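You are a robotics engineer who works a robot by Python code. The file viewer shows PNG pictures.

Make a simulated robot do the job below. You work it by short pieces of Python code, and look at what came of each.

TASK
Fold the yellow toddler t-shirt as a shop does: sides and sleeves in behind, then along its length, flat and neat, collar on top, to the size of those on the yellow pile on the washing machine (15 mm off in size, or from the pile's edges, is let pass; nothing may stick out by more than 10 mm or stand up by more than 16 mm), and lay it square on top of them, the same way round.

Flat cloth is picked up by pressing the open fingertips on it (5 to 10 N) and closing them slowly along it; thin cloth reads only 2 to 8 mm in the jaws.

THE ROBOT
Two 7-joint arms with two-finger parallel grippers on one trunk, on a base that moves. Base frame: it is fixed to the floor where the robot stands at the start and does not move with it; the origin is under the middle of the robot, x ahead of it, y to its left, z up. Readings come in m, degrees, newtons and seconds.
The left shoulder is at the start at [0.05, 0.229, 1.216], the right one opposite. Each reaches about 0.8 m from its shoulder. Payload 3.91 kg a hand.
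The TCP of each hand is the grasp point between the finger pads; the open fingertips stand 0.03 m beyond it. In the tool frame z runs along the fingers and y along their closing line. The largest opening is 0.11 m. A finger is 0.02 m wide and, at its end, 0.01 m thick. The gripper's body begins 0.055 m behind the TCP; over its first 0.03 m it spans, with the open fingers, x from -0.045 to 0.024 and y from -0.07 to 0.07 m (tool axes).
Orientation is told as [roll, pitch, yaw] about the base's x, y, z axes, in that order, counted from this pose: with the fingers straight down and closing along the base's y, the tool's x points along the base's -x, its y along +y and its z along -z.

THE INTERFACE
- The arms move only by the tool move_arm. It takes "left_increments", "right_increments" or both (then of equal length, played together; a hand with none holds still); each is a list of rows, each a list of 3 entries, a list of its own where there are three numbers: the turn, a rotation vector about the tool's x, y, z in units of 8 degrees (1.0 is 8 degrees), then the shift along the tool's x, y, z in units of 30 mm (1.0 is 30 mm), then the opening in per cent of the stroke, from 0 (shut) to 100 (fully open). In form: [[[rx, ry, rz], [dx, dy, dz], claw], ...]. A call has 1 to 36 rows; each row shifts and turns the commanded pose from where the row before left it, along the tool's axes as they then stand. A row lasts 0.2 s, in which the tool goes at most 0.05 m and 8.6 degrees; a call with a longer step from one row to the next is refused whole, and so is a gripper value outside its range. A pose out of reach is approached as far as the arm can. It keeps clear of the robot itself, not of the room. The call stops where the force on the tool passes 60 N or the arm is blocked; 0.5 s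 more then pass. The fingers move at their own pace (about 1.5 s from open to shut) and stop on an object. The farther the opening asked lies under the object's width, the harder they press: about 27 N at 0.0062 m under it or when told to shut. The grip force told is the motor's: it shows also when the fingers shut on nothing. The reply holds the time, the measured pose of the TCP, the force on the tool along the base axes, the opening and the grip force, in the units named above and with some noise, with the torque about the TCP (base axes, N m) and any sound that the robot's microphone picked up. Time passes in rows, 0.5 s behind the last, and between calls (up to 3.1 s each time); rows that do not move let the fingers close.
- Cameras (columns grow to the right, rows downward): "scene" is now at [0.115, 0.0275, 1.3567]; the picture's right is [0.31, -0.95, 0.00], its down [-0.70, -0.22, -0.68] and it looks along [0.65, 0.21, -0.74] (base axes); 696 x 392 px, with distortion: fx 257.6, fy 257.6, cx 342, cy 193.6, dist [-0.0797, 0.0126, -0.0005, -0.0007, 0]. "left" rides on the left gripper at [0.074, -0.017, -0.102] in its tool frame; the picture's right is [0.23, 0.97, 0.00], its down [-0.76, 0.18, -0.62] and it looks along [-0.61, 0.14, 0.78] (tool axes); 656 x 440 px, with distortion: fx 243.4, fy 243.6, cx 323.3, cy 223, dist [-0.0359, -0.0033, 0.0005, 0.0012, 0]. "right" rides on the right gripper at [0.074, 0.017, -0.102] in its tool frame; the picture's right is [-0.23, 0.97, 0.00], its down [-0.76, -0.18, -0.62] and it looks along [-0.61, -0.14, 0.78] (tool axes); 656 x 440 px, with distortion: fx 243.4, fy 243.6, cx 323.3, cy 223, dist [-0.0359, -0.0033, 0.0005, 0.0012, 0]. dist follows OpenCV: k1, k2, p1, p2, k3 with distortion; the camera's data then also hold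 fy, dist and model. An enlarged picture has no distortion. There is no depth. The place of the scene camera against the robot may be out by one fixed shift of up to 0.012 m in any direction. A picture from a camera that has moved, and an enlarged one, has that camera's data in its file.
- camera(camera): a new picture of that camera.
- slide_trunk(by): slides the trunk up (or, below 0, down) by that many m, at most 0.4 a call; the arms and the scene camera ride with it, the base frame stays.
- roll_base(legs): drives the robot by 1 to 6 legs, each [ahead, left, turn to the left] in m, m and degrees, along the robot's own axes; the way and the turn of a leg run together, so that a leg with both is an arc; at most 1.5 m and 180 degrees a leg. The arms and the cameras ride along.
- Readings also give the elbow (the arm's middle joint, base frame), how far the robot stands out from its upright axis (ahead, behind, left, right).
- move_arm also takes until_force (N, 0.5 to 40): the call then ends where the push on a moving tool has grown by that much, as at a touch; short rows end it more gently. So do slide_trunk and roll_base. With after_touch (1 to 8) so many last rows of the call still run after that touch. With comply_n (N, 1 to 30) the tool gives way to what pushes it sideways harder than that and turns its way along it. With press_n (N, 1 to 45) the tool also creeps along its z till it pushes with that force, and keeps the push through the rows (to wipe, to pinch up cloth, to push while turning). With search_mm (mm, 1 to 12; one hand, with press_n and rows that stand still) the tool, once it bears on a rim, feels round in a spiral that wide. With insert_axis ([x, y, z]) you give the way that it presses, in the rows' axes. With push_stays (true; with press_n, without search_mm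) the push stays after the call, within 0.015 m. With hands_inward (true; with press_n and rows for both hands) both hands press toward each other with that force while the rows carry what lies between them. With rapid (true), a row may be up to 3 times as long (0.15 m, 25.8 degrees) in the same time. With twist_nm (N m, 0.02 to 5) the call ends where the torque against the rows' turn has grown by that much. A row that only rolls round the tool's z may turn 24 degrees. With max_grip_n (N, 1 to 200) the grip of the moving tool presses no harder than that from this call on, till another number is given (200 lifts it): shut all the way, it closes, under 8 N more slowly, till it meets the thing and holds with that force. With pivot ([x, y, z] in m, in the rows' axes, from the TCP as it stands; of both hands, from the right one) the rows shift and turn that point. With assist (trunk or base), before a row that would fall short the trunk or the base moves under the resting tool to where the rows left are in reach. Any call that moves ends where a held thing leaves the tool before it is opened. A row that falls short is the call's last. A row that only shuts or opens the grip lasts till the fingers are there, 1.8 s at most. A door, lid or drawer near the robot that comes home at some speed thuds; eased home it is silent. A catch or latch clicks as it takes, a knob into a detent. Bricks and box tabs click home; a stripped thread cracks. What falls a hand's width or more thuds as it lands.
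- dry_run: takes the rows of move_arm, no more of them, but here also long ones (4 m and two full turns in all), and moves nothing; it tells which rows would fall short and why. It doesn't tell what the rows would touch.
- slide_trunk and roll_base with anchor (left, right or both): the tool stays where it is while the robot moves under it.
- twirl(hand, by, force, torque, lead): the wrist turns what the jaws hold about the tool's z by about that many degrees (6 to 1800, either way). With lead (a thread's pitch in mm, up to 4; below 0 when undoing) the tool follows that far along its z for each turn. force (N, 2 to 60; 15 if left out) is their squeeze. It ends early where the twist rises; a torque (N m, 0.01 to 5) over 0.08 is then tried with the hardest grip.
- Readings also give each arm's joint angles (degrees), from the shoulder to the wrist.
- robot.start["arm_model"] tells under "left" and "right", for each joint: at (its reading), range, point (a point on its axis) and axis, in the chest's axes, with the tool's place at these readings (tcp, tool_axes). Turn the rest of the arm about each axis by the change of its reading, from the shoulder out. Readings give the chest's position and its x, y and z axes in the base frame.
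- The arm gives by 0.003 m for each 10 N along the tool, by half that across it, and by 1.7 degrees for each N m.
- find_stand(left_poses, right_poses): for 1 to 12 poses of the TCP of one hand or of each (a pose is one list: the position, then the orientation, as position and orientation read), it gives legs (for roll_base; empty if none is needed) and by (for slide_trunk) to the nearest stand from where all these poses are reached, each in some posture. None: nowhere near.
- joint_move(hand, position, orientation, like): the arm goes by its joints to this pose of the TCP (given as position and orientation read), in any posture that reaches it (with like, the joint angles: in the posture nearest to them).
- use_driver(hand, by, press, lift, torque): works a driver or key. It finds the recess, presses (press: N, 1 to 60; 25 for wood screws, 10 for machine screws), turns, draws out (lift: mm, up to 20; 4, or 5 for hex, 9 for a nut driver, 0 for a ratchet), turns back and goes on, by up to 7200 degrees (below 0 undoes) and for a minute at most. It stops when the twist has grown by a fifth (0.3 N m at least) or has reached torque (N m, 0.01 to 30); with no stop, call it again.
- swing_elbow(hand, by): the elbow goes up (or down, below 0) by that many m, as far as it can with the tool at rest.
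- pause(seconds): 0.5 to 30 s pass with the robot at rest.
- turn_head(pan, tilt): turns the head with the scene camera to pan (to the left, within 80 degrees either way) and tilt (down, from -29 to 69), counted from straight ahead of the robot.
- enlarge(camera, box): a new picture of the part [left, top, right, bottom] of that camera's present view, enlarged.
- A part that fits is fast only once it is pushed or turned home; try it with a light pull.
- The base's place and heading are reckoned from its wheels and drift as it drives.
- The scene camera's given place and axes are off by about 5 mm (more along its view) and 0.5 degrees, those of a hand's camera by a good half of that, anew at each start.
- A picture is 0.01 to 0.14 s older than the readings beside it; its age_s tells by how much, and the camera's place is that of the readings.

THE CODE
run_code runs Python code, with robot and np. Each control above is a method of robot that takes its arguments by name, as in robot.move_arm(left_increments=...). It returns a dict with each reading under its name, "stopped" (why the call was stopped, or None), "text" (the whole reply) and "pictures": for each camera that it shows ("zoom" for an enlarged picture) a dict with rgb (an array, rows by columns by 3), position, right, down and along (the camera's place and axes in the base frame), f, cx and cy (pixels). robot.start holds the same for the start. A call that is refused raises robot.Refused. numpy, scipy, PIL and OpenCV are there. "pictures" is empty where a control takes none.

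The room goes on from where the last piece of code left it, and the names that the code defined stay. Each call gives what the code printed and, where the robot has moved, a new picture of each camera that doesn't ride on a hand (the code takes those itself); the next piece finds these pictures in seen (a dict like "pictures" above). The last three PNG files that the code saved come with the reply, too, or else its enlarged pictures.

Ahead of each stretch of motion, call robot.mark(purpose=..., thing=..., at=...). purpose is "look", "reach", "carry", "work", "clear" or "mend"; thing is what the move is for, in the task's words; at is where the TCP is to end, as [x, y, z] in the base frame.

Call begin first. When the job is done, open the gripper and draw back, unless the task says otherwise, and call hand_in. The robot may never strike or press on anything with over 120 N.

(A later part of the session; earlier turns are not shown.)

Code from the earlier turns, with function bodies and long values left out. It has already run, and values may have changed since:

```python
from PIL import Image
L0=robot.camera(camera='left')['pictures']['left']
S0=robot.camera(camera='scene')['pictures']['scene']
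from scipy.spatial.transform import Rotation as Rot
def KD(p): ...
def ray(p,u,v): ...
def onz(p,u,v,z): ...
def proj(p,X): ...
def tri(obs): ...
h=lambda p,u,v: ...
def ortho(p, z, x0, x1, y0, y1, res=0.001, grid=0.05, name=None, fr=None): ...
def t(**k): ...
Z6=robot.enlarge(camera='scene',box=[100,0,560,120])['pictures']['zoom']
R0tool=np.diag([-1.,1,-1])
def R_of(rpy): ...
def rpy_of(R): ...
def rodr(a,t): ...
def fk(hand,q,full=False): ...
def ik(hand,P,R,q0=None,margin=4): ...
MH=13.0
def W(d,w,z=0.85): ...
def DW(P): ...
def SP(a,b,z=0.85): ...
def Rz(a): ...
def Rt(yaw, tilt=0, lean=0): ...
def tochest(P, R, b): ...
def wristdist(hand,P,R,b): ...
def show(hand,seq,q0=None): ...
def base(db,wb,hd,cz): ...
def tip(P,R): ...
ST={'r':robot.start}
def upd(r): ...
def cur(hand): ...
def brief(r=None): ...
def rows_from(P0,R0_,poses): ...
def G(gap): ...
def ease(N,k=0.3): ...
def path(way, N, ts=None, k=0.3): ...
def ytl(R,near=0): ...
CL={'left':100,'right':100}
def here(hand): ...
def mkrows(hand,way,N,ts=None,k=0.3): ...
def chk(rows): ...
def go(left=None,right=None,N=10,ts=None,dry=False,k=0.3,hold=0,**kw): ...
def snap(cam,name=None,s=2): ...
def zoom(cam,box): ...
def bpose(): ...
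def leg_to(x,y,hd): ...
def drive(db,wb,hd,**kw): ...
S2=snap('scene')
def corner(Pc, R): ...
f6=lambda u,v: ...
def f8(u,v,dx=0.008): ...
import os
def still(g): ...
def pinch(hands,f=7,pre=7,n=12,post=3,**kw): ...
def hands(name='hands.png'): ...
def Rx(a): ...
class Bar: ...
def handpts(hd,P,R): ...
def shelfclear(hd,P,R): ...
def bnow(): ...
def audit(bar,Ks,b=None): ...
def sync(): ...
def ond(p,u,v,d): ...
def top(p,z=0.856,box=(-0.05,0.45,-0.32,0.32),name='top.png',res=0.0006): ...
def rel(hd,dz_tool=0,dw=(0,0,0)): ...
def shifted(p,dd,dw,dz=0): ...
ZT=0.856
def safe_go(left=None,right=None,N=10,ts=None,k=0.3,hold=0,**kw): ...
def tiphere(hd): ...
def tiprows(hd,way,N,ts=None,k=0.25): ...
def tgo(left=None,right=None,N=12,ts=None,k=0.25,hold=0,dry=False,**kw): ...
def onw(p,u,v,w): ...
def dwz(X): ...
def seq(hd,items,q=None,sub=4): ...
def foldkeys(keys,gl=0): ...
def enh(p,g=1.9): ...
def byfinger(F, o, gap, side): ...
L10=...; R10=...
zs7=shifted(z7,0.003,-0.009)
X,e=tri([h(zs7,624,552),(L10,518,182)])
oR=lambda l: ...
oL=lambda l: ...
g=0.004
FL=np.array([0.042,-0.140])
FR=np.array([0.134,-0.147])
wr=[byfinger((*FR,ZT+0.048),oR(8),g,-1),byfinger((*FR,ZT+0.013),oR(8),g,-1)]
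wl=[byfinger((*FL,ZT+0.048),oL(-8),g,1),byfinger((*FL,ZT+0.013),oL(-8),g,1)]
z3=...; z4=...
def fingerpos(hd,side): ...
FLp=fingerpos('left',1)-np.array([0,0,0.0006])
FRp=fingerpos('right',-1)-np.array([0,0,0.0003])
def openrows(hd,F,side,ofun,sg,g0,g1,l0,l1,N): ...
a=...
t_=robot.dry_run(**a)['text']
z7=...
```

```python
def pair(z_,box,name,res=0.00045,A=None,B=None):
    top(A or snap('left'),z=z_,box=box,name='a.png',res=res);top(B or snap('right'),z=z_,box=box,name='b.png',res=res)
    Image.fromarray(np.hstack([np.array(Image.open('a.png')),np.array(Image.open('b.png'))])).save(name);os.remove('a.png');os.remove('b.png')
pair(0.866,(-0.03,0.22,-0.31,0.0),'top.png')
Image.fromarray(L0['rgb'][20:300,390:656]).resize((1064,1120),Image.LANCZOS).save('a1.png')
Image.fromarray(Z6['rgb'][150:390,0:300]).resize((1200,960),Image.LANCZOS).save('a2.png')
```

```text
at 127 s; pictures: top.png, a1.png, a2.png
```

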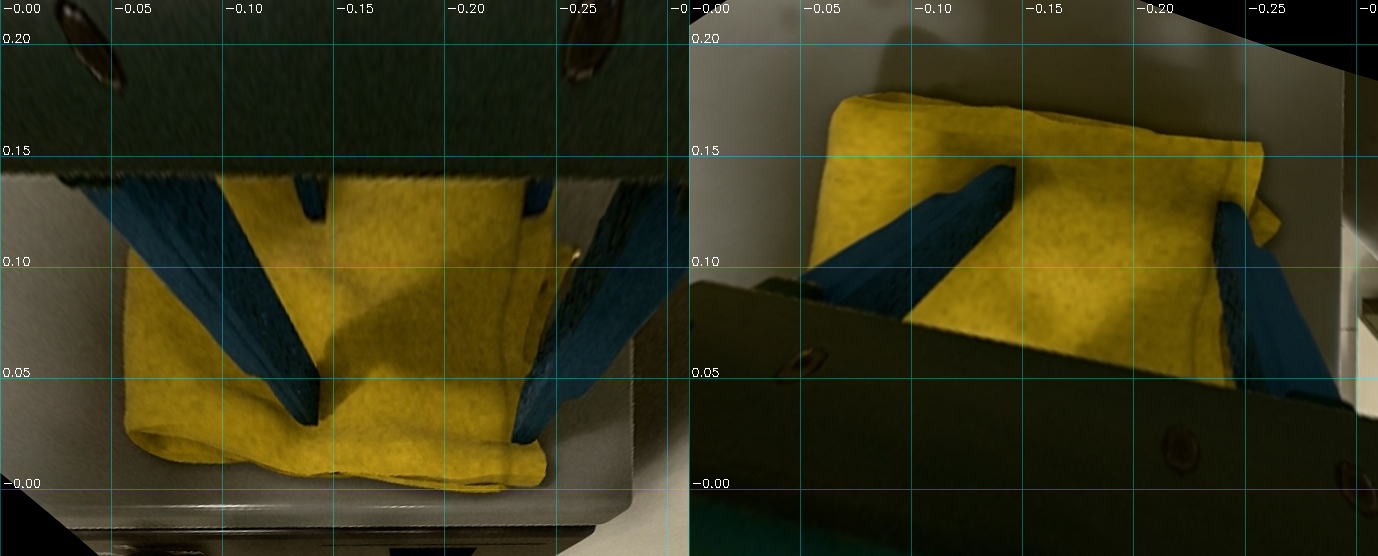

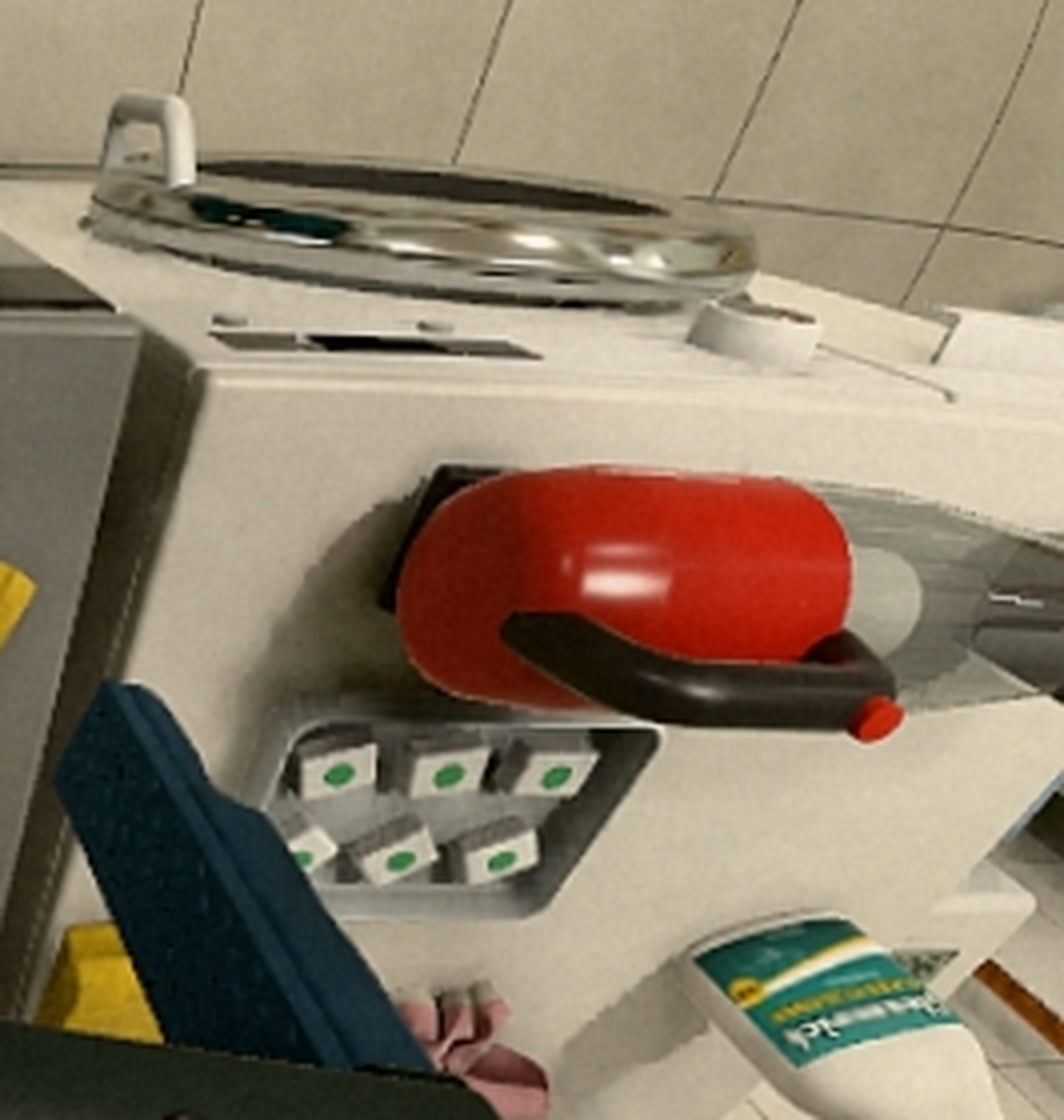

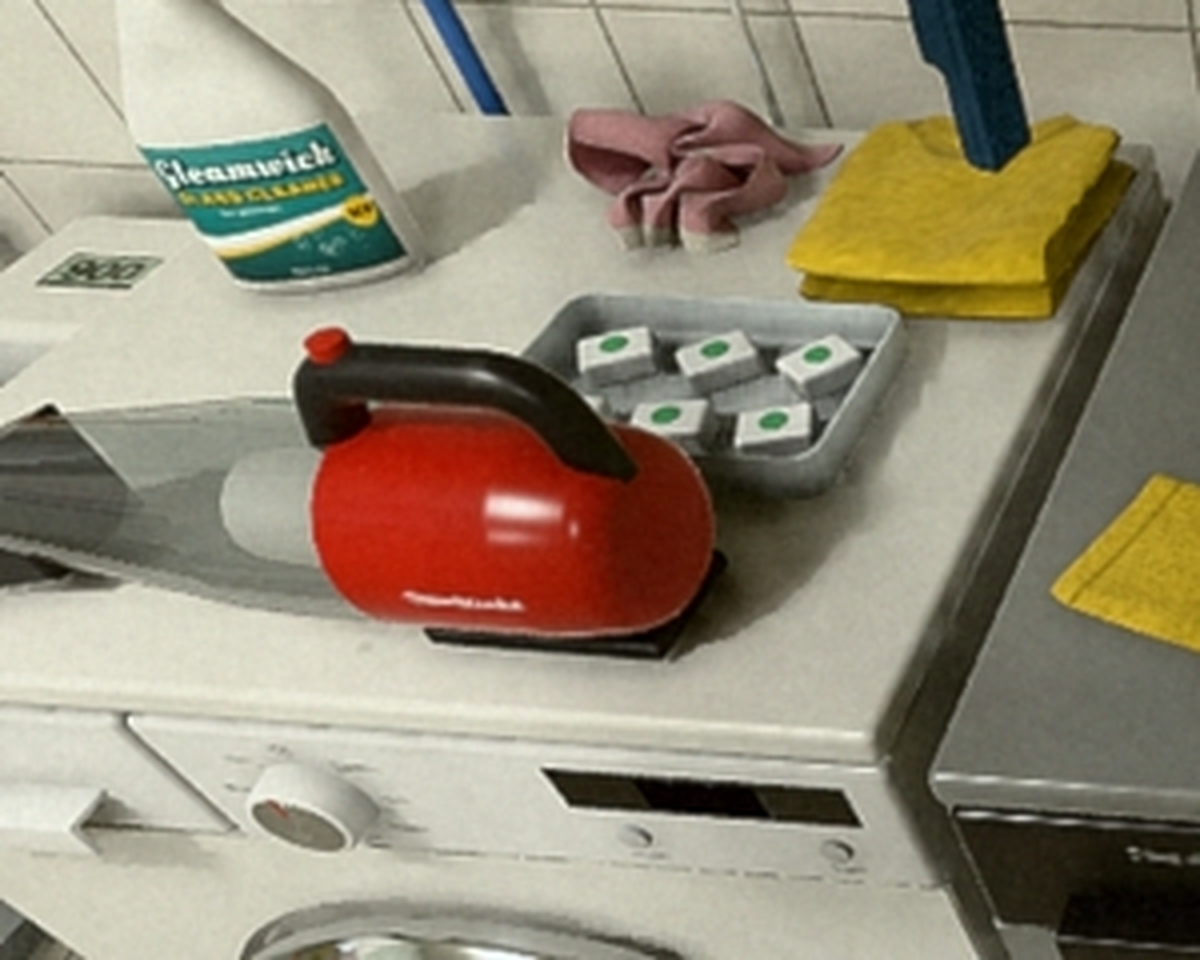

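```python
fa=lambda u,v:(L0,390+(u-1.5)/4,20+(v-1.5)/4)
Z6s=shifted(Z6,-0.002,-0.011)
fb=lambda u,v:(Z6s,(u-1.5)/4,150+(v-1.5)/4)
for nm,a,b in(('vac button',(877,718),(327,340)),('vac handle foot',(505,628),(630,476)),('vac handle bend',(660,695),(505,368)),('vac base corner',(441,466),(668,657)),('vac right end',(398,600),(716,520)),
   ('tray near-left tablet',(450,775),(667,413)),('tablet nr',(340,773),(773,420)),('tray far-left rim',(540,915),(580,295)),('tray near-right rim',(285,712),(815,462)),('tablet fl',(500,860),(613,343))):
    X,e=tri([fa(*a),fb(*b)]);print(nm,DW(X).round(3),X[2].round(3),e)
print('tray far-right rim',DW(onz(*fb(895,308),0.885)))
X,e=tri([h(shifted(S0,-0.002,-0.011),205,100),(shifted(S2,0.003,-0.011),60,100)]) if False else (None,None)
print('bottle base',DW(onz(*fb(420,270),0.85)),DW(onz(*fb(245,290),0.85)))
print('washer ring',[DW(onz(*fa(u,v),0.5)).round(3) for u,v in((200,160),(400,158),(650,195))],'handle',[DW(onz(*fa(150,92),z_)).round(3) for z_ in(0.45,0.53,0.6)])
print('washer front top',DW(onz(*fa(210,372),0.85)),DW(onz(*fa(1000,405),0.85)),'dryer',DW(onz(*fa(135,325),0.85)))
```

```text
vac button [0.089 0.541] 1.004 [0.0038, 0.0038]
vac handle foot [0.092 0.441] 0.935 [0.003, 0.003]
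vac handle bend [0.088 0.464] 0.994 [0.0059, 0.0059]
vac base corner [0.054 0.441] 0.855 [0.0013, 0.0013]
vac right end [0.093 0.41 ] 0.91 [0.0034, 0.0034]
tray near-left tablet [0.206 0.503] 0.879 [0.0026, 0.0026]
tablet nr [0.206 0.444] 0.879 [0.0024, 0.0024]
tray far-left rim [0.301 0.6  ] 0.887 [0.0026, 0.0026]
tray near-right rim [0.164 0.398] 0.888 [0.0045, 0.0045]
tablet fl [0.266 0.564] 0.879 [0.0039, 0.0039]
tray far-right rim [0.3081 0.4142]
bottle base [0.375  0.7679] [0.3435 0.8661]
washer ring [array([-0.034,  0.439]), array([-0.04 ,  0.577]), array([-0.029,  0.768])] handle [array([-0.07 ,  0.412]), array([-0.072,  0.385]), array([-0.073,  0.361])]
washer front top [0.019  0.3255] [0.0133 0.7004] dryer [0.0016 0.289 ]
at 127 s; pictures: none, as the robot has not moved
```

```python
def Ru(yaw,lean,tilt): return Rz(yaw)@Rx(lean)@Rot.from_euler('y',-tilt,degrees=True).as_matrix()@R0tool
class VBar(Bar):
    def __init__(s,tl,rl,tr,rr):
        s.C=(tl+tr)/2;dv=tl-tr;s.psi=np.degrees(np.arctan2(dv[1],dv[0]))%360;s.len=np.linalg.norm(dv)
        Q=Rz(s.psi);s.loc={'left':(Q.T@(tl-0.03*rl[:,2]-s.C),Q.T@rl),'right':(Q.T@(tr-0.03*rr[:,2]-s.C),Q.T@rr)}
        s.k=np.r_[DW(s.C),s.C[2],s.psi-MH,0,0]
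vb=VBar(W(0.04,-0.075,0.866),Ru(6,-13,13),W(0.15,-0.0885,0.866),Ru(-174,13,11));print(vb.k)
best=[]
for wb,db in((0.425,-0.380),(0.48,-0.370),(0.52,-0.356),(0.56,-0.353)):
  bb=[]
  for hd in np.arange(-14,3,1.0):
    for ln in(-85,-90,-95,-100):
      lo,hi=0.4,0.6
      for _ in range(12):
        mid=(lo+hi)/2;k=(mid,0.426,1.085,90,ln,0)
        if max(wristdist(x,*vb.pose(x,k),base(db,wb,hd,1.164)) for x in('left','right'))<0.608: lo=mid
        else: hi=mid
      bb.append((round(lo,4),hd,ln))
  print(wb,db,max(bb))
def seqbar(bar,items,sub=5):
  for hd in('left','right'):
    q=np.array(ST['r'][hd+'_joint angles'],float);prev=None
    for nm,k,b in items:
        v=np.r_[k,b];mx=0
        for s_ in (np.linspace(0,1,sub+1)[1:] if prev is not None else [1]):
            u=v if prev is None else prev+(v-prev)*s_
            P,R=bar.pose(hd,u[:6]);bb=base(*u[6:]);p,r_=tochest(P,R,bb);q,e=ik(hd,p,r_,q);mx=max(mx,e)
        prev=v;wr_=P-0.19*R[:,2]
        print('%-6s'%nm,hd[0],q.round(0),'e%.0f'%mx,'wd %.3f'%wristdist(hd,P,R,bb),'shelf %.3f low %.3f'%shelfclear(hd,P,R),'wrist',np.r_[DW(wr_),wr_[2]].round(2))
bB=(-0.369,0.0,-3.6,1.164);bC=(-0.356,0.52,-7,1.164)
seqbar(vb,[('pick',vb.k,bB),('lift',(0.12,-0.09,1.03,165,-13,0),bB),('turn',(0.22,-0.07,1.10,125,-40,0),bB),('fwd',(0.36,-0.07,1.10,93,-75,0),bB),('there',(0.36,0.426,1.10,90,-75,0),bC),('hang',(0.495,0.426,1.085,90,-93,0),bC),('mid',(0.41,0.426,0.995,90,-78,0),bC),('lay',(0.335,0.426,0.915,90,-60,0),bC),('push',(0.365,0.426,0.91,90,-60,0),bC)])
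```

```text
[  0.095   -0.0818   0.866  173.0032   0.       0.    ]
0.425 -0.38 (0.4752, np.float64(0.0), -95)
0.48 -0.37 (0.4825, np.float64(-3.0), -95)
0.52 -0.356 (0.4923, np.float64(-5.0), -95)
0.56 -0.353 (0.4886, np.float64(-7.0), -95)
pick   l [  86.   16. -102.  106.   69.  -65.   94.] e0 wd 0.400 shelf 0.350 low 0.926 wrist [-0.   -0.02  1.07]
lift   l [104.   9. -91.  95.  91. -87.  75.] e0 wd 0.441 shelf 0.317 low 1.107 wrist [ 0.02 -0.06  1.24]
turn   l [112.  11. -96.  83.  82. -88.  17.] e0 wd 0.484 shelf 0.206 low 1.137 wrist [ 0.08 -0.04  1.29]
fwd    l [ 105.   15. -107.   74.   47.  -48.   -7.] e0 wd 0.513 shelf 0.106 low 1.075 wrist [0.17 0.02 1.2 ]
there  l [ 106.   19. -108.   79.   46.  -49.   -6.] e0 wd 0.497 shelf 0.100 low 1.075 wrist [0.17 0.53 1.2 ]
hang   l [  90.   -1. -109.   28.   23.  -21.    0.] e0 wd 0.602 shelf 0.043 low 1.030 wrist [0.28 0.53 1.12]
mid    l [  92.   13. -110.   62.   30.  -38.    2.] e0 wd 0.543 shelf 0.109 low 0.964 wrist [0.22 0.53 1.09]
lay    l [  91.   16. -112.   73.   47.  -44.   -4.] e0 wd 0.513 shelf 0.153 low 0.917 wrist [0.18 0.53 1.06]
push   l [  89.   13. -112.   63.   53.  -39.  -11.] e0 wd 0.541 shelf 0.149 low 0.912 wrist [0.21 0.53 1.06]
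pick   r [  92.   -1. -116.   50.  -71.   89.   52.] e0 wd 0.570 shelf 0.179 low 0.927 wrist [ 0.2  -0.05  1.08]
lift   r [ 105.    9. -105.   52.  -61.   96.   53.] e0 wd 0.566 shelf 0.133 low 1.109 wrist [ 0.21 -0.12  1.25]
turn   r [ 109.   23. -101.   61.  -60.   69.   84.] e0 wd 0.545 shelf 0.129 low 1.138 wrist [ 0.2  -0.21  1.29]
fwd    r [ 106.   25. -109.   74. -121.   32.  152.] e0 wd 0.512 shelf 0.097 low 1.075 wrist [ 0.17 -0.18  1.2 ]
there  r [ 106.   24. -109.   76. -124.   34.  156.] e0 wd 0.507 shelf 0.102 low 1.075 wrist [0.17 0.33 1.2 ]
hang   r [  87.   -7. -105.    8.  -41.    6.   57.] e8 wd 0.619 shelf 0.043 low 1.030 wrist [0.28 0.33 1.12]
mid    r [  81.   -8.  -64.    6. -102.   22.   78.] e55 wd 0.556 shelf 0.110 low 0.965 wrist [0.21 0.33 1.09]
lay    r [ 79.  -8. -72.   6. -99.  40.  86.] e83 wd 0.523 shelf 0.153 low 0.918 wrist [0.18 0.33 1.06]
push   r [ 79.  -8. -73.   6. -99.  37.  86.] e77 wd 0.553 shelf 0.149 low 0.913 wrist [0.21 0.33 1.06]
at 127 s; pictures: none, as the robot has not moved
```

```python
def oU(yaw,lean,tilt): return tuple(ytl(Ru(yaw,lean,tilt),yaw))
oL1=oU(7,-13,13);oR1=oU(-173,13,11);g=0.030
tl,tr=tiphere('left'),tiphere('right')
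wl=[(tl[0]+np.array([0,0.004,0.03]),tl[1],G(.08)),byfinger((0.042,-0.088,ZT+0.052),oL1,g,-1)]
wr=[(tr[0]+np.array([0,0.004,0.03]),tr[1],G(.08)),byfinger((0.148,-0.100,ZT+0.052),oR1,g,1)]
robot.mark(purpose='reach',thing='yellow toddler t-shirt',at=W(0.15,-0.075,ZT+0.075).tolist())
if tgo(wl,wr,N=13,ts=[0,0.3,1],k=0.2):
    L12,R12=hands()
    pair(0.868,(-0.03,0.22,-0.31,0.0),'top.png',A=L12,B=R12)
    z7=zoom('scene',[395,180,525,300]);top(z7,z=0.868,box=(-0.03,0.22,-0.31,0.0),name='top2.png',res=0.0003);
```

```text
t 130.7 stopped None base [0.1218, -0.0021, 9.4] chest z 1.1647
  left [0.5318 0.0294 0.9319] dw [ 0.0379 -0.0617] rpy [-13.3, -12.6, 10.5] F [-0.5, -0.1, 0.0] gap 0.03 gf 0.0 q [89.6, 18.6, -99.2, 108.8, 73.0, -68.6, 93.8]
  right [0.6497 0.0432 0.931 ] dw [ 0.1559 -0.0748] rpy [13.4, -10.8, -175.2] F [0.8, 0.1, -0.7] gap 0.0302 gf 0.0 q [96.2, -2.5, -116.7, 50.4, -67.1, 90.9, 51.2]
at 131 s; pictures: scene, hands.png, top.png, top2.png
```

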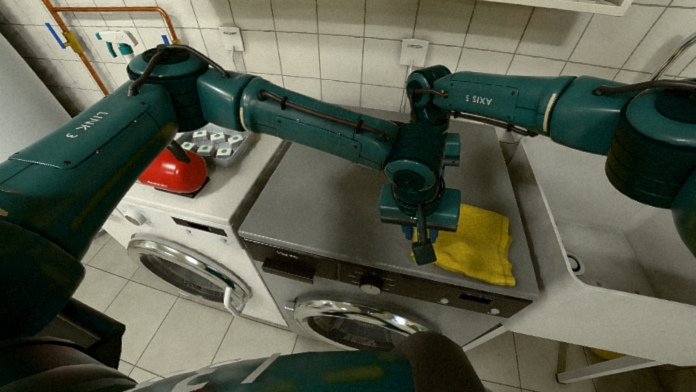

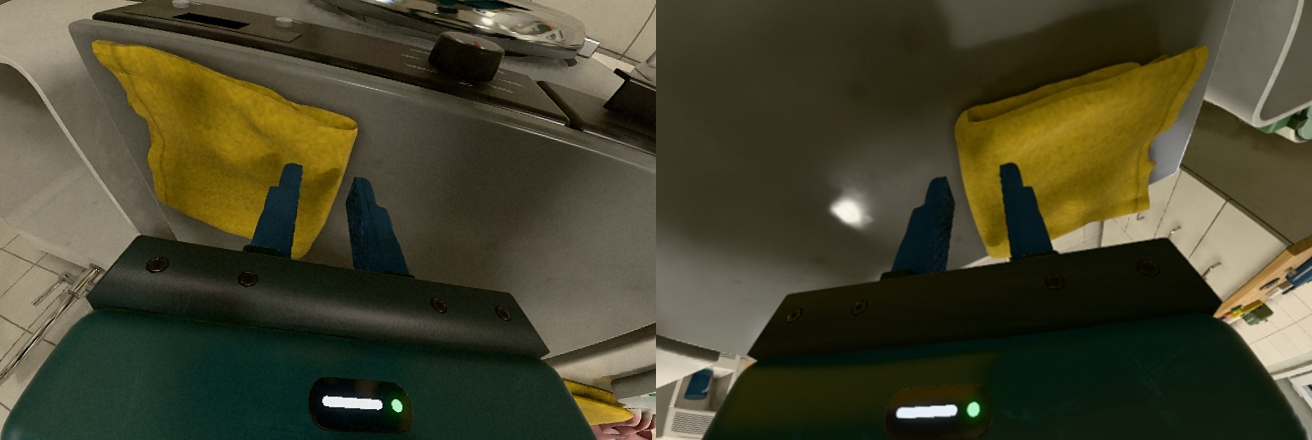

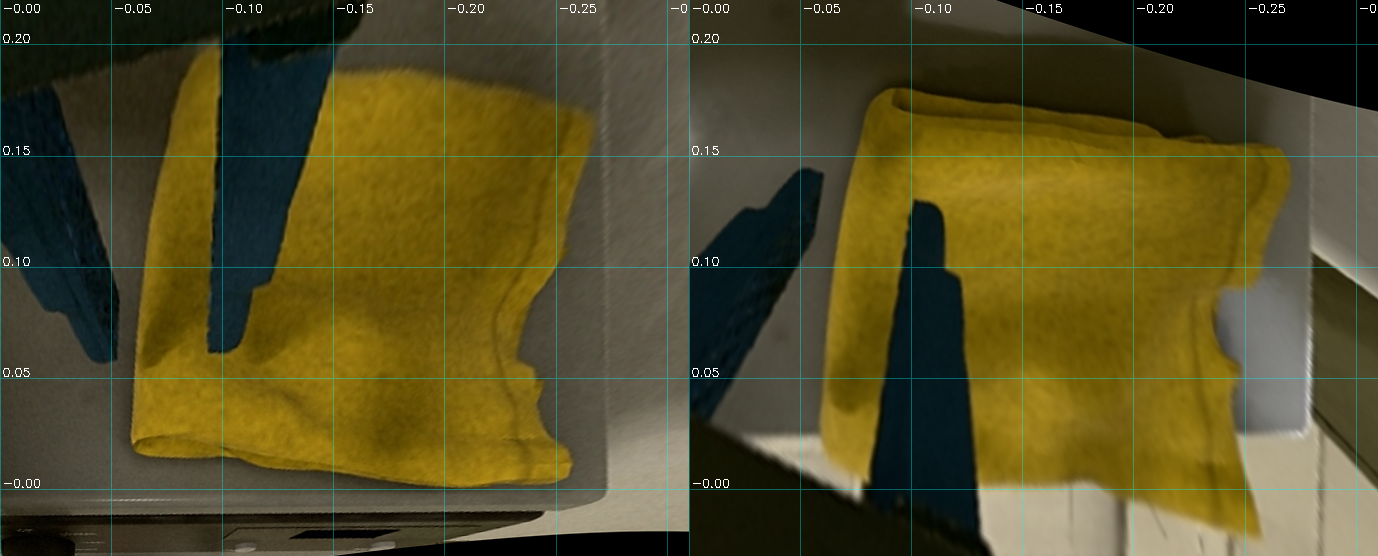

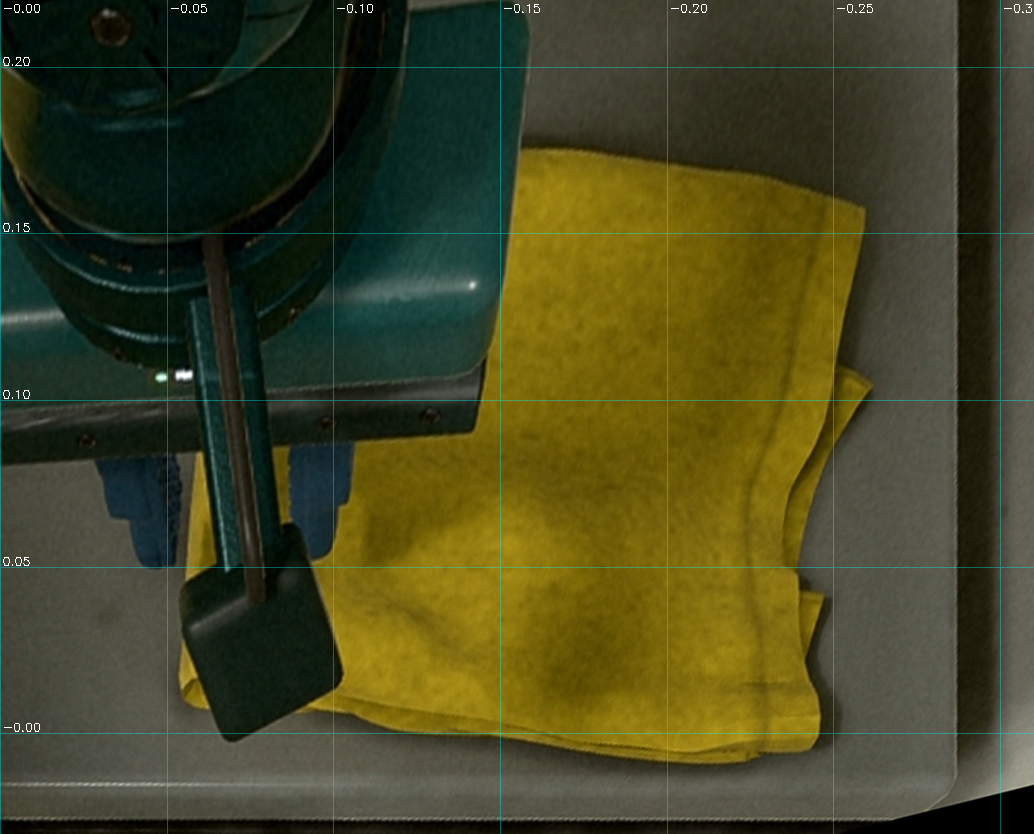

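```python
FL=(0.042,-0.0890,ZT+0.0140);FR=(0.147,-0.1020,ZT+0.0160)
robot.mark(purpose='reach',thing='yellow toddler t-shirt',at=W(0.155,-0.076,ZT+0.04).tolist())
if tgo([byfinger(FL,oL1,g,-1)],[byfinger(FR,oR1,g,1)],N=7,hold=2):
    z3=zoom('left',[230,90,430,250]);z4=zoom('right',[240,80,440,240])
    Image.fromarray(np.hstack([enh(z3,1.4),enh(z4,1.4)])).save('hands.png')
    print(fingerpos('left',-1),fingerpos('left',1),fingerpos('right',1),fingerpos('right',-1))
```

```text
t 132.5 stopped None base [0.1218, -0.0021, 9.4] chest z 1.1647
  left [0.5322 0.0277 0.8935] dw [ 0.0379 -0.0635] rpy [-13.3, -12.6, 10.0] F [-0.2, -0.1, 0.3] gap 0.03 gf 0.1 q [85.3, 17.8, -101.9, 106.8, 68.0, -65.9, 93.7]
  right [0.6502 0.0408 0.8963] dw [ 0.1558 -0.0772] rpy [13.4, -10.7, -175.8] F [0.5, -0.1, 0.1] gap 0.0302 gf 0.3 q [92.4, -3.1, -118.0, 48.6, -68.6, 88.2, 51.1]
[ 0.0419 -0.0901  0.8695] [ 0.0459 -0.0513  0.8605] [ 0.1473 -0.1027  0.8722] [ 0.1515 -0.0638  0.863 ]
at 133 s; pictures: scene, hands.png
```

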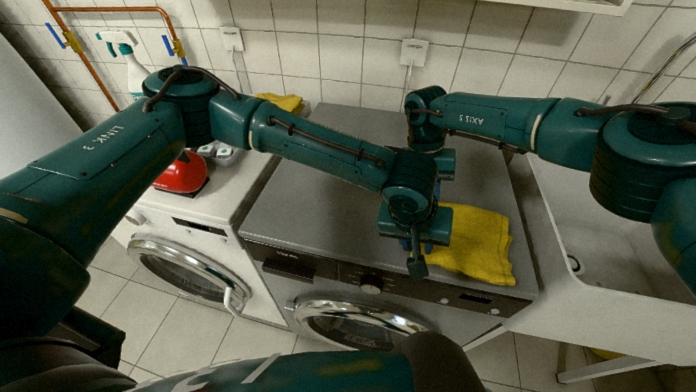

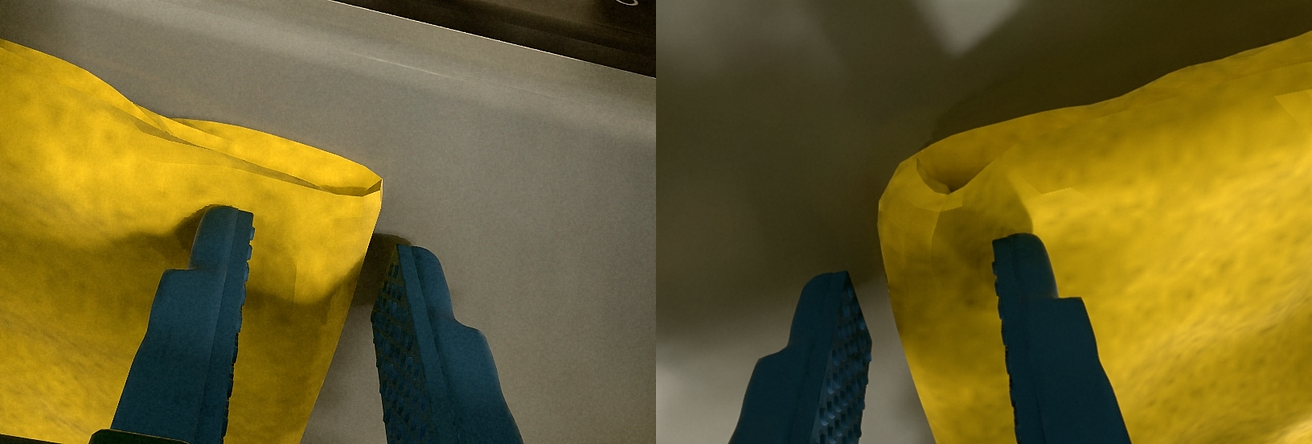

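```python
def closerows(hd,F,side,o,gaps):
    ps=[]
    for g_ in gaps:
        T,o_,c=byfinger(F,o,max(g_,0.005),side);R=Rt(*o_);ps.append((W(*T)-0.03*R[:,2],R,G(g_)))
    return rows_from(*cur(hd),ps)
FL=np.array([0.042,-0.090,ZT+0.0105]);FR=np.array([0.1473,-0.1027,ZT+0.0155])
oL2=oU(7,-11,13)
gaps=[0.030,0.030,0.0265,0.023,0.0195,0.016]
robot.mark(purpose='work',thing='yellow toddler t-shirt',at=W(0.155,-0.088,ZT+0.042).tolist())
r=upd(robot.move_arm(left_increments=closerows('left',FL,-1,oL2,gaps),right_increments=closerows('right',FR,1,oR1,gaps)));CL['left']=CL['right']=G(0.016);brief()
z3=zoom('left',[230,90,430,250]);z4=zoom('right',[240,80,440,240])
Image.fromarray(np.hstack([enh(z3,1.4),enh(z4,1.4)])).save('hands.png')
z7=zoom('scene',[395,180,525,300]);top(z7,z=0.868,box=(-0.03,0.22,-0.31,0.0),name='top2.png',res=0.0004);
```

```text
t 134.5 stopped None base [0.1218, -0.0021, 9.4] chest z 1.1647
  left [0.5335 0.0205 0.8932] dw [ 0.0375 -0.0708] rpy [-11.4, -13.0, 9.1] F [-0.2, 0.2, 0.6] gap 0.0151 gf 0.4 q [85.6, 15.4, -102.0, 105.2, 68.3, -67.6, 93.8]
  right [0.6511 0.0333 0.898 ] dw [ 0.155  -0.0847] rpy [13.1, -10.8, -175.4] F [0.5, 0.7, -0.2] gap 0.0153 gf 0.8 q [93.0, -1.4, -117.9, 50.7, -68.7, 87.7, 51.0]
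at 134 s; pictures: scene, hands.png, top2.png
```

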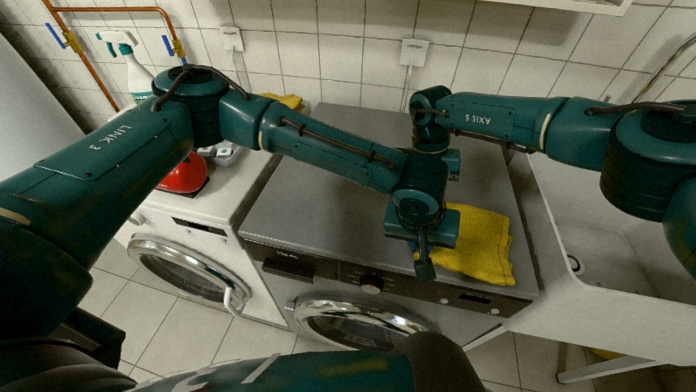

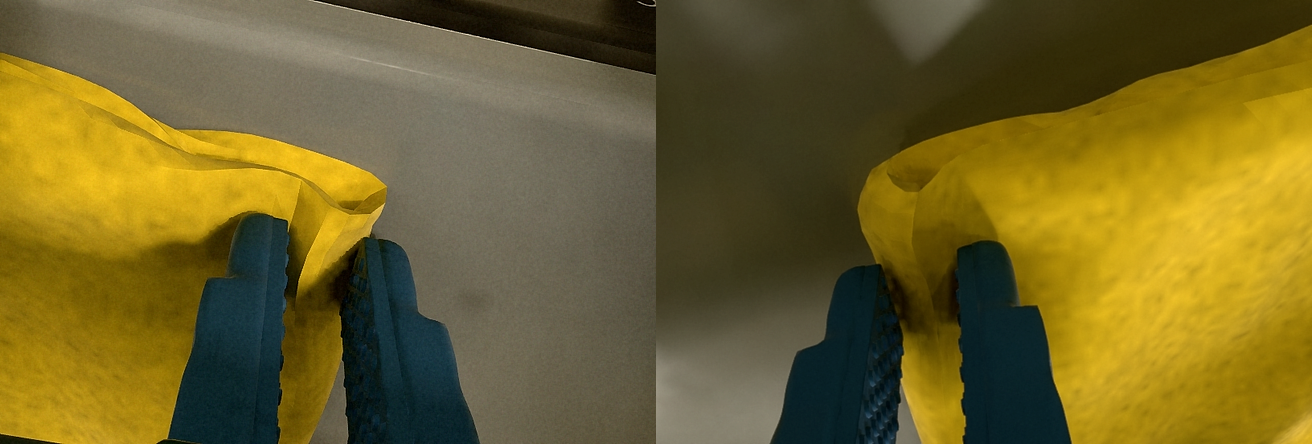

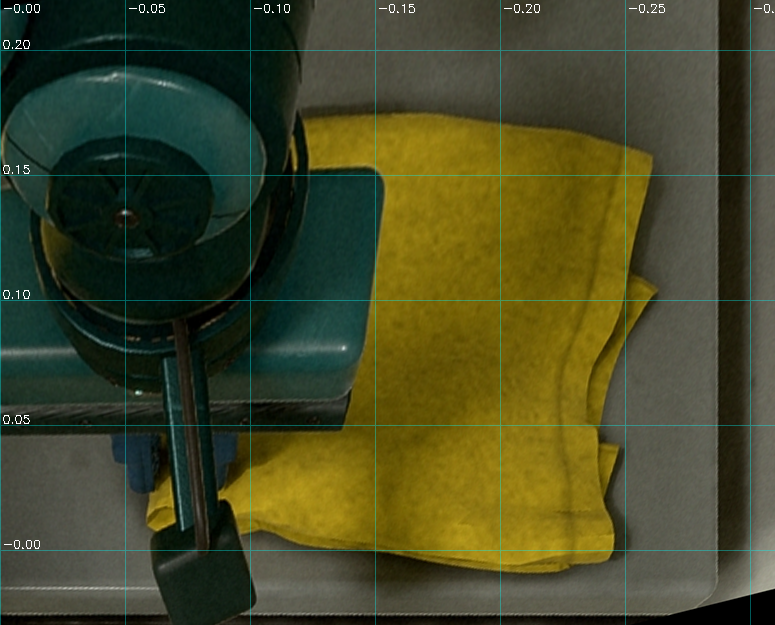

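```python
gaps=[0.012,0.008,0.004,0.0,0.0]
r=upd(robot.move_arm(left_increments=closerows('left',FL,-1,oL2,gaps)+[still(0)],right_increments=closerows('right',FR,1,oR1,gaps)+[still(0)]));CL['left']=CL['right']=0;brief()
z3=zoom('left',[230,90,430,250]);z4=zoom('right',[240,80,440,240])
Image.fromarray(np.hstack([enh(z3,1.4),enh(z4,1.4)])).save('before.png')
def newbar():
    (pl,rl),(pr,rr)=cur('left'),cur('right');return VBar(pl+0.03*rl[:,2],rl,pr+0.03*rr[:,2],rr)
bar=newbar();print(bar.k,bar.len)
def bgo(keys,N,ts=None,k=0.25,g=0,hold=0,**kw):
    K=bar.keys(keys,N,ts,k);a=bar.rows(K,g)
    for v in a.values(): v+=[still(g)]*hold
    t_=robot.dry_run(**a)['text']
    if 'every row is in reach' not in t_: print('NOT MOVED',t_,[chk(v) for v in a.values()]);return None
    r=upd(robot.move_arm(**a,**kw));bar.k=K[-1];sync();brief(r)
    for k_ in r:
        if 'out of reach' in k_ or 'sound' in k_: print(k_,r[k_])
    return r
if min(ST['r']['left_finger_gap'],ST['r']['right_finger_gap'])>0.0015:
    k0=bar.k
    robot.mark(purpose='carry',thing='yellow toddler t-shirt',at=W(0.17,-0.11,ZT+0.14).tolist())
    if bgo([(k0[0]+0.012,k0[1]-0.025,k0[2]+0.10,k0[3],-10,0)],10):
        L13,R13=hands()
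        z7=zoom('scene',[385,150,535,300]);Image.fromarray(enh(z7,1.2)).resize((1392,780),Image.LANCZOS).save('z.png')
```

```text
t 136.0 stopped None base [0.1218, -0.0021, 9.4] chest z 1.1647
  left [0.533  0.0154 0.8936] dw [ 0.0359 -0.0756] rpy [-11.5, -12.8, 9.6] F [-0.1, 0.2, 2.1] gap 0.006 gf 17.9 q [85.4, 14.5, -101.7, 104.6, 68.4, -68.0, 94.5]
  right [0.6514 0.0293 0.8981] dw [ 0.1544 -0.0887] rpy [13.2, -10.8, -175.4] F [-0.2, 0.6, 1.0] gap 0.0052 gf 19.6 q [93.2, -0.7, -118.0, 51.5, -68.8, 87.6, 51.1]
[  0.095   -0.0883   0.8672 173.1575   0.       0.    ] 0.1067842593669974
t 138.4 stopped None base [0.1218, -0.002, 9.4] chest z 1.1644
  left [ 0.5517 -0.0121  0.9941] dw [ 0.0479 -0.1066] rpy [-0.8, -12.9, 7.4] F [-0.4, -0.2, 0.0] gap 0.0057 gf 17.3 q [97.1, 3.7, -94.7, 93.9, 83.9, -84.1, 88.9]
  right [0.669  0.0025 0.999 ] dw [ 0.1655 -0.1188] rpy [3.4, -10.8, -173.5] F [0.4, 0.1, -0.6] gap 0.005 gf 19.1 q [103.5, 10.0, -112.5, 59.2, -62.5, 90.0, 46.6]
at 140 s; pictures: scene, before.png, hands.png, z.png
```

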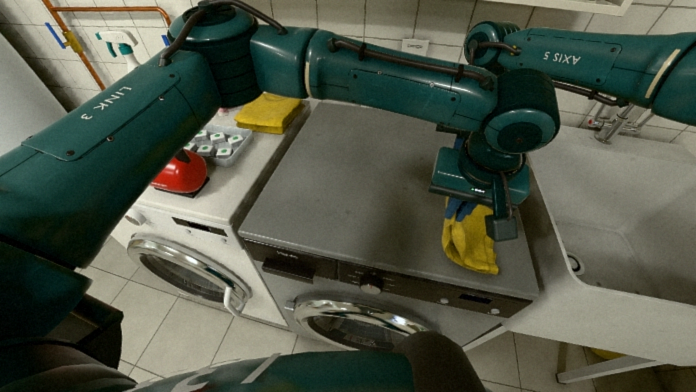

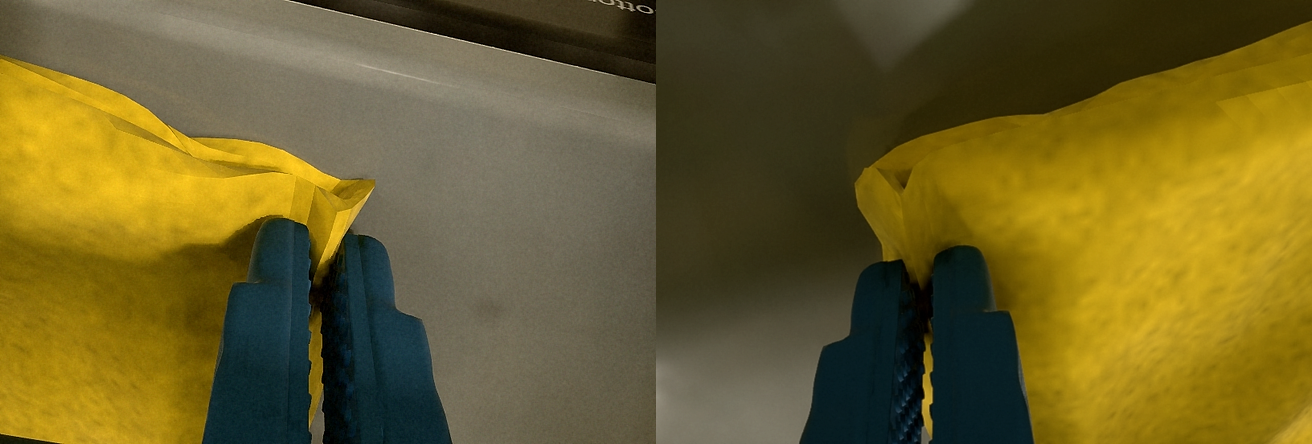

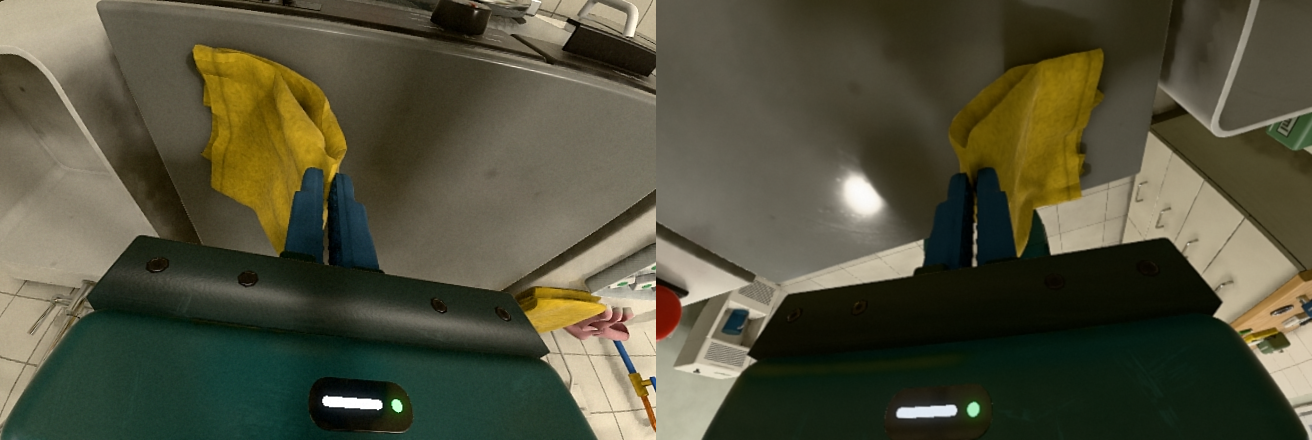

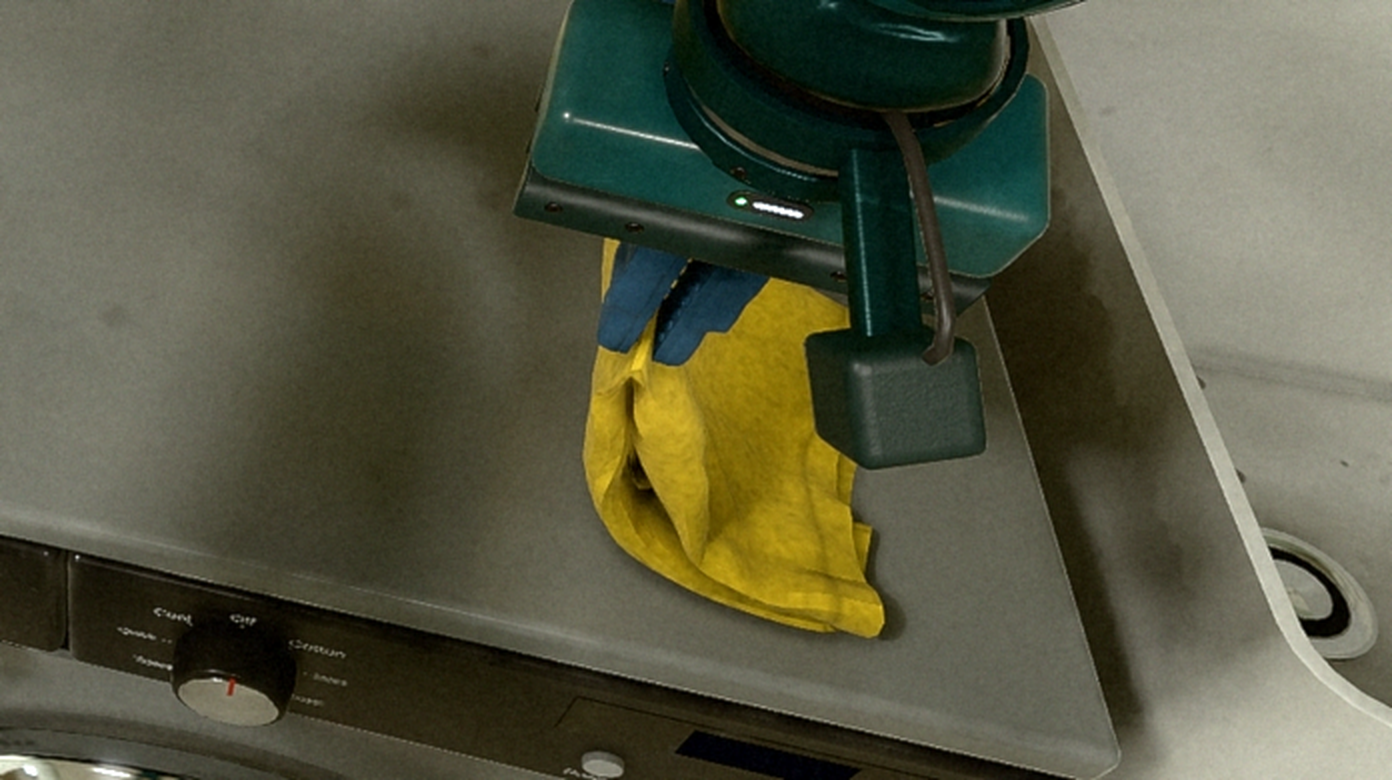

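```python
keys=[(0.125,-0.125,1.06,170,-14,0),(0.17,-0.11,1.115,148,-28,0),(0.26,-0.08,1.115,115,-52,0),(0.34,-0.065,1.115,93.5,-72,0)]
robot.mark(purpose='carry',thing='yellow toddler t-shirt',at=W(0.32,-0.065,1.13).tolist())
if bgo(keys,30,k=0.2):
    L13,R13=hands()
    z7=zoom('scene',[370,20,560,200]);Image.fromarray(enh(z7,1.2)).resize((1392,780),Image.LANCZOS).save('z.png')
```

```text
t 146.9 stopped None base [0.1218, -0.0021, 9.4] chest z 1.1646
  left [0.7881 0.1457 1.1279] dw [ 0.3138 -0.006 ] rpy [61.6, -7.4, -84.8] F [-0.3, 0.1, 0.1] gap 0.0048 gf 26.2 q [106.8, 18.5, -105.7, 79.4, 48.6, -51.5, -6.6]
  right [0.8175 0.0284 1.1306] dw [ 0.316  -0.1269] rpy [-59.6, -5.1, 116.3] F [0.6, -1.4, 1.4] gap 0.0042 gf 16.0 q [116.9, 21.9, -122.3, 77.8, -110.7, 28.4, 155.8]
at 148 s; pictures: scene, hands.png, z.png
```

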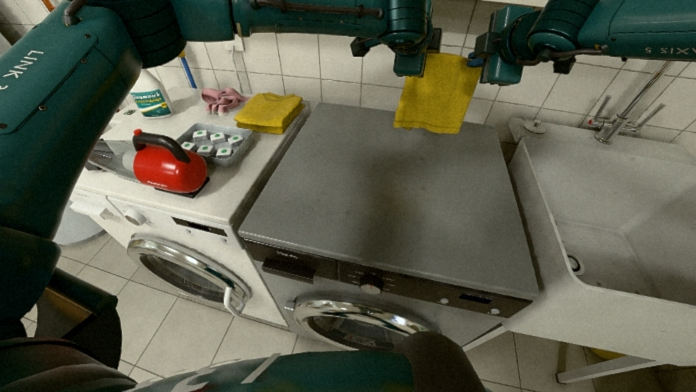

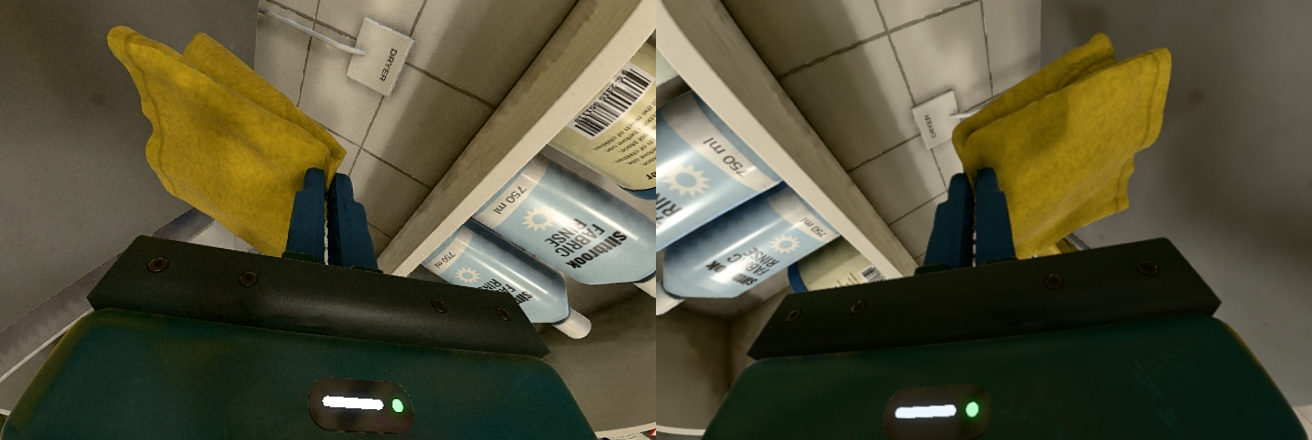

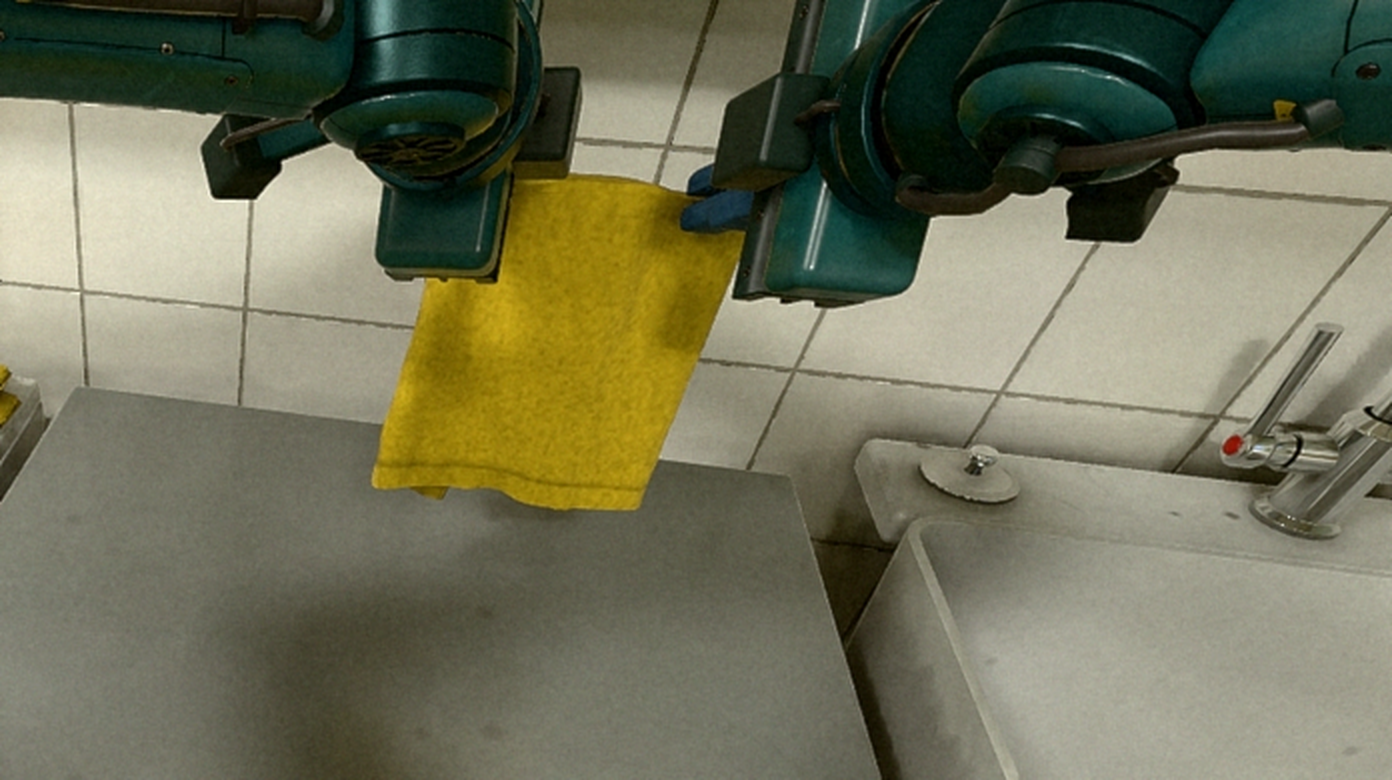

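```python
zs7=shifted(z7,0.003,-0.009)
print('tips',tiphere('left')[0],tiphere('right')[0])
for nm,obs in(('hem L',[h(zs7,373,485),(L13,108,35)]),('hem R',[h(zs7,640,508),(R13,1171-656,51)]),('hem mid',[h(zs7,500,492),(L13,152,128),(R13,1135-656,157)]),('hem R by L',[h(zs7,640,508),(L13,165,190)])):
    X,e=tri(obs);print(nm,DW(X),X[2].round(4),e)
for w in(0.0,0.012): print('shoulder L',onw(L13,200,33,w)+[0,0,ZT])
for w in(-0.135,-0.145): print('shoulder R',onw(R13,1103-656,33,w)+[0,0,ZT])
for d in (0.35,0.36,0.37): X=ond(*h(zs7,443,499),d);print('collar tip',DW(X),X[2])
z3=zoom('left',[90,10,370,270]);z4=zoom('right',[270,10,550,270])
Image.fromarray(np.hstack([enh(z3,1.4),enh(z4,1.4)])).save('hands.png')
```

```text
tips [ 0.3397 -0.0114  1.1138] [ 0.3409 -0.1197  1.1155]
hem L [0.3184 0.0164] 0.9507 [0.0008, 0.0008]
hem R [ 0.3331 -0.144 ] 0.9511 [0.0004, 0.0004]
hem mid [ 0.3303 -0.056 ] 0.9523 [0.0054, 0.0033, 0.0032]
hem R by L [ 0.3377 -0.1425] 0.9423 [0.006, 0.006]
shoulder L [ 0.4217 -0.      0.9097]
shoulder L [0.3937 0.012  0.9444]
shoulder R [ 0.4139 -0.135   0.9199]
shoulder R [ 0.3943 -0.145   0.9471]
collar tip [ 0.35   -0.0298] 0.9280284218594624
collar tip [ 0.36   -0.0303] 0.9217293554821417
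collar tip [ 0.37   -0.0309] 0.9154302891048209
at 148 s; pictures: hands.png
```

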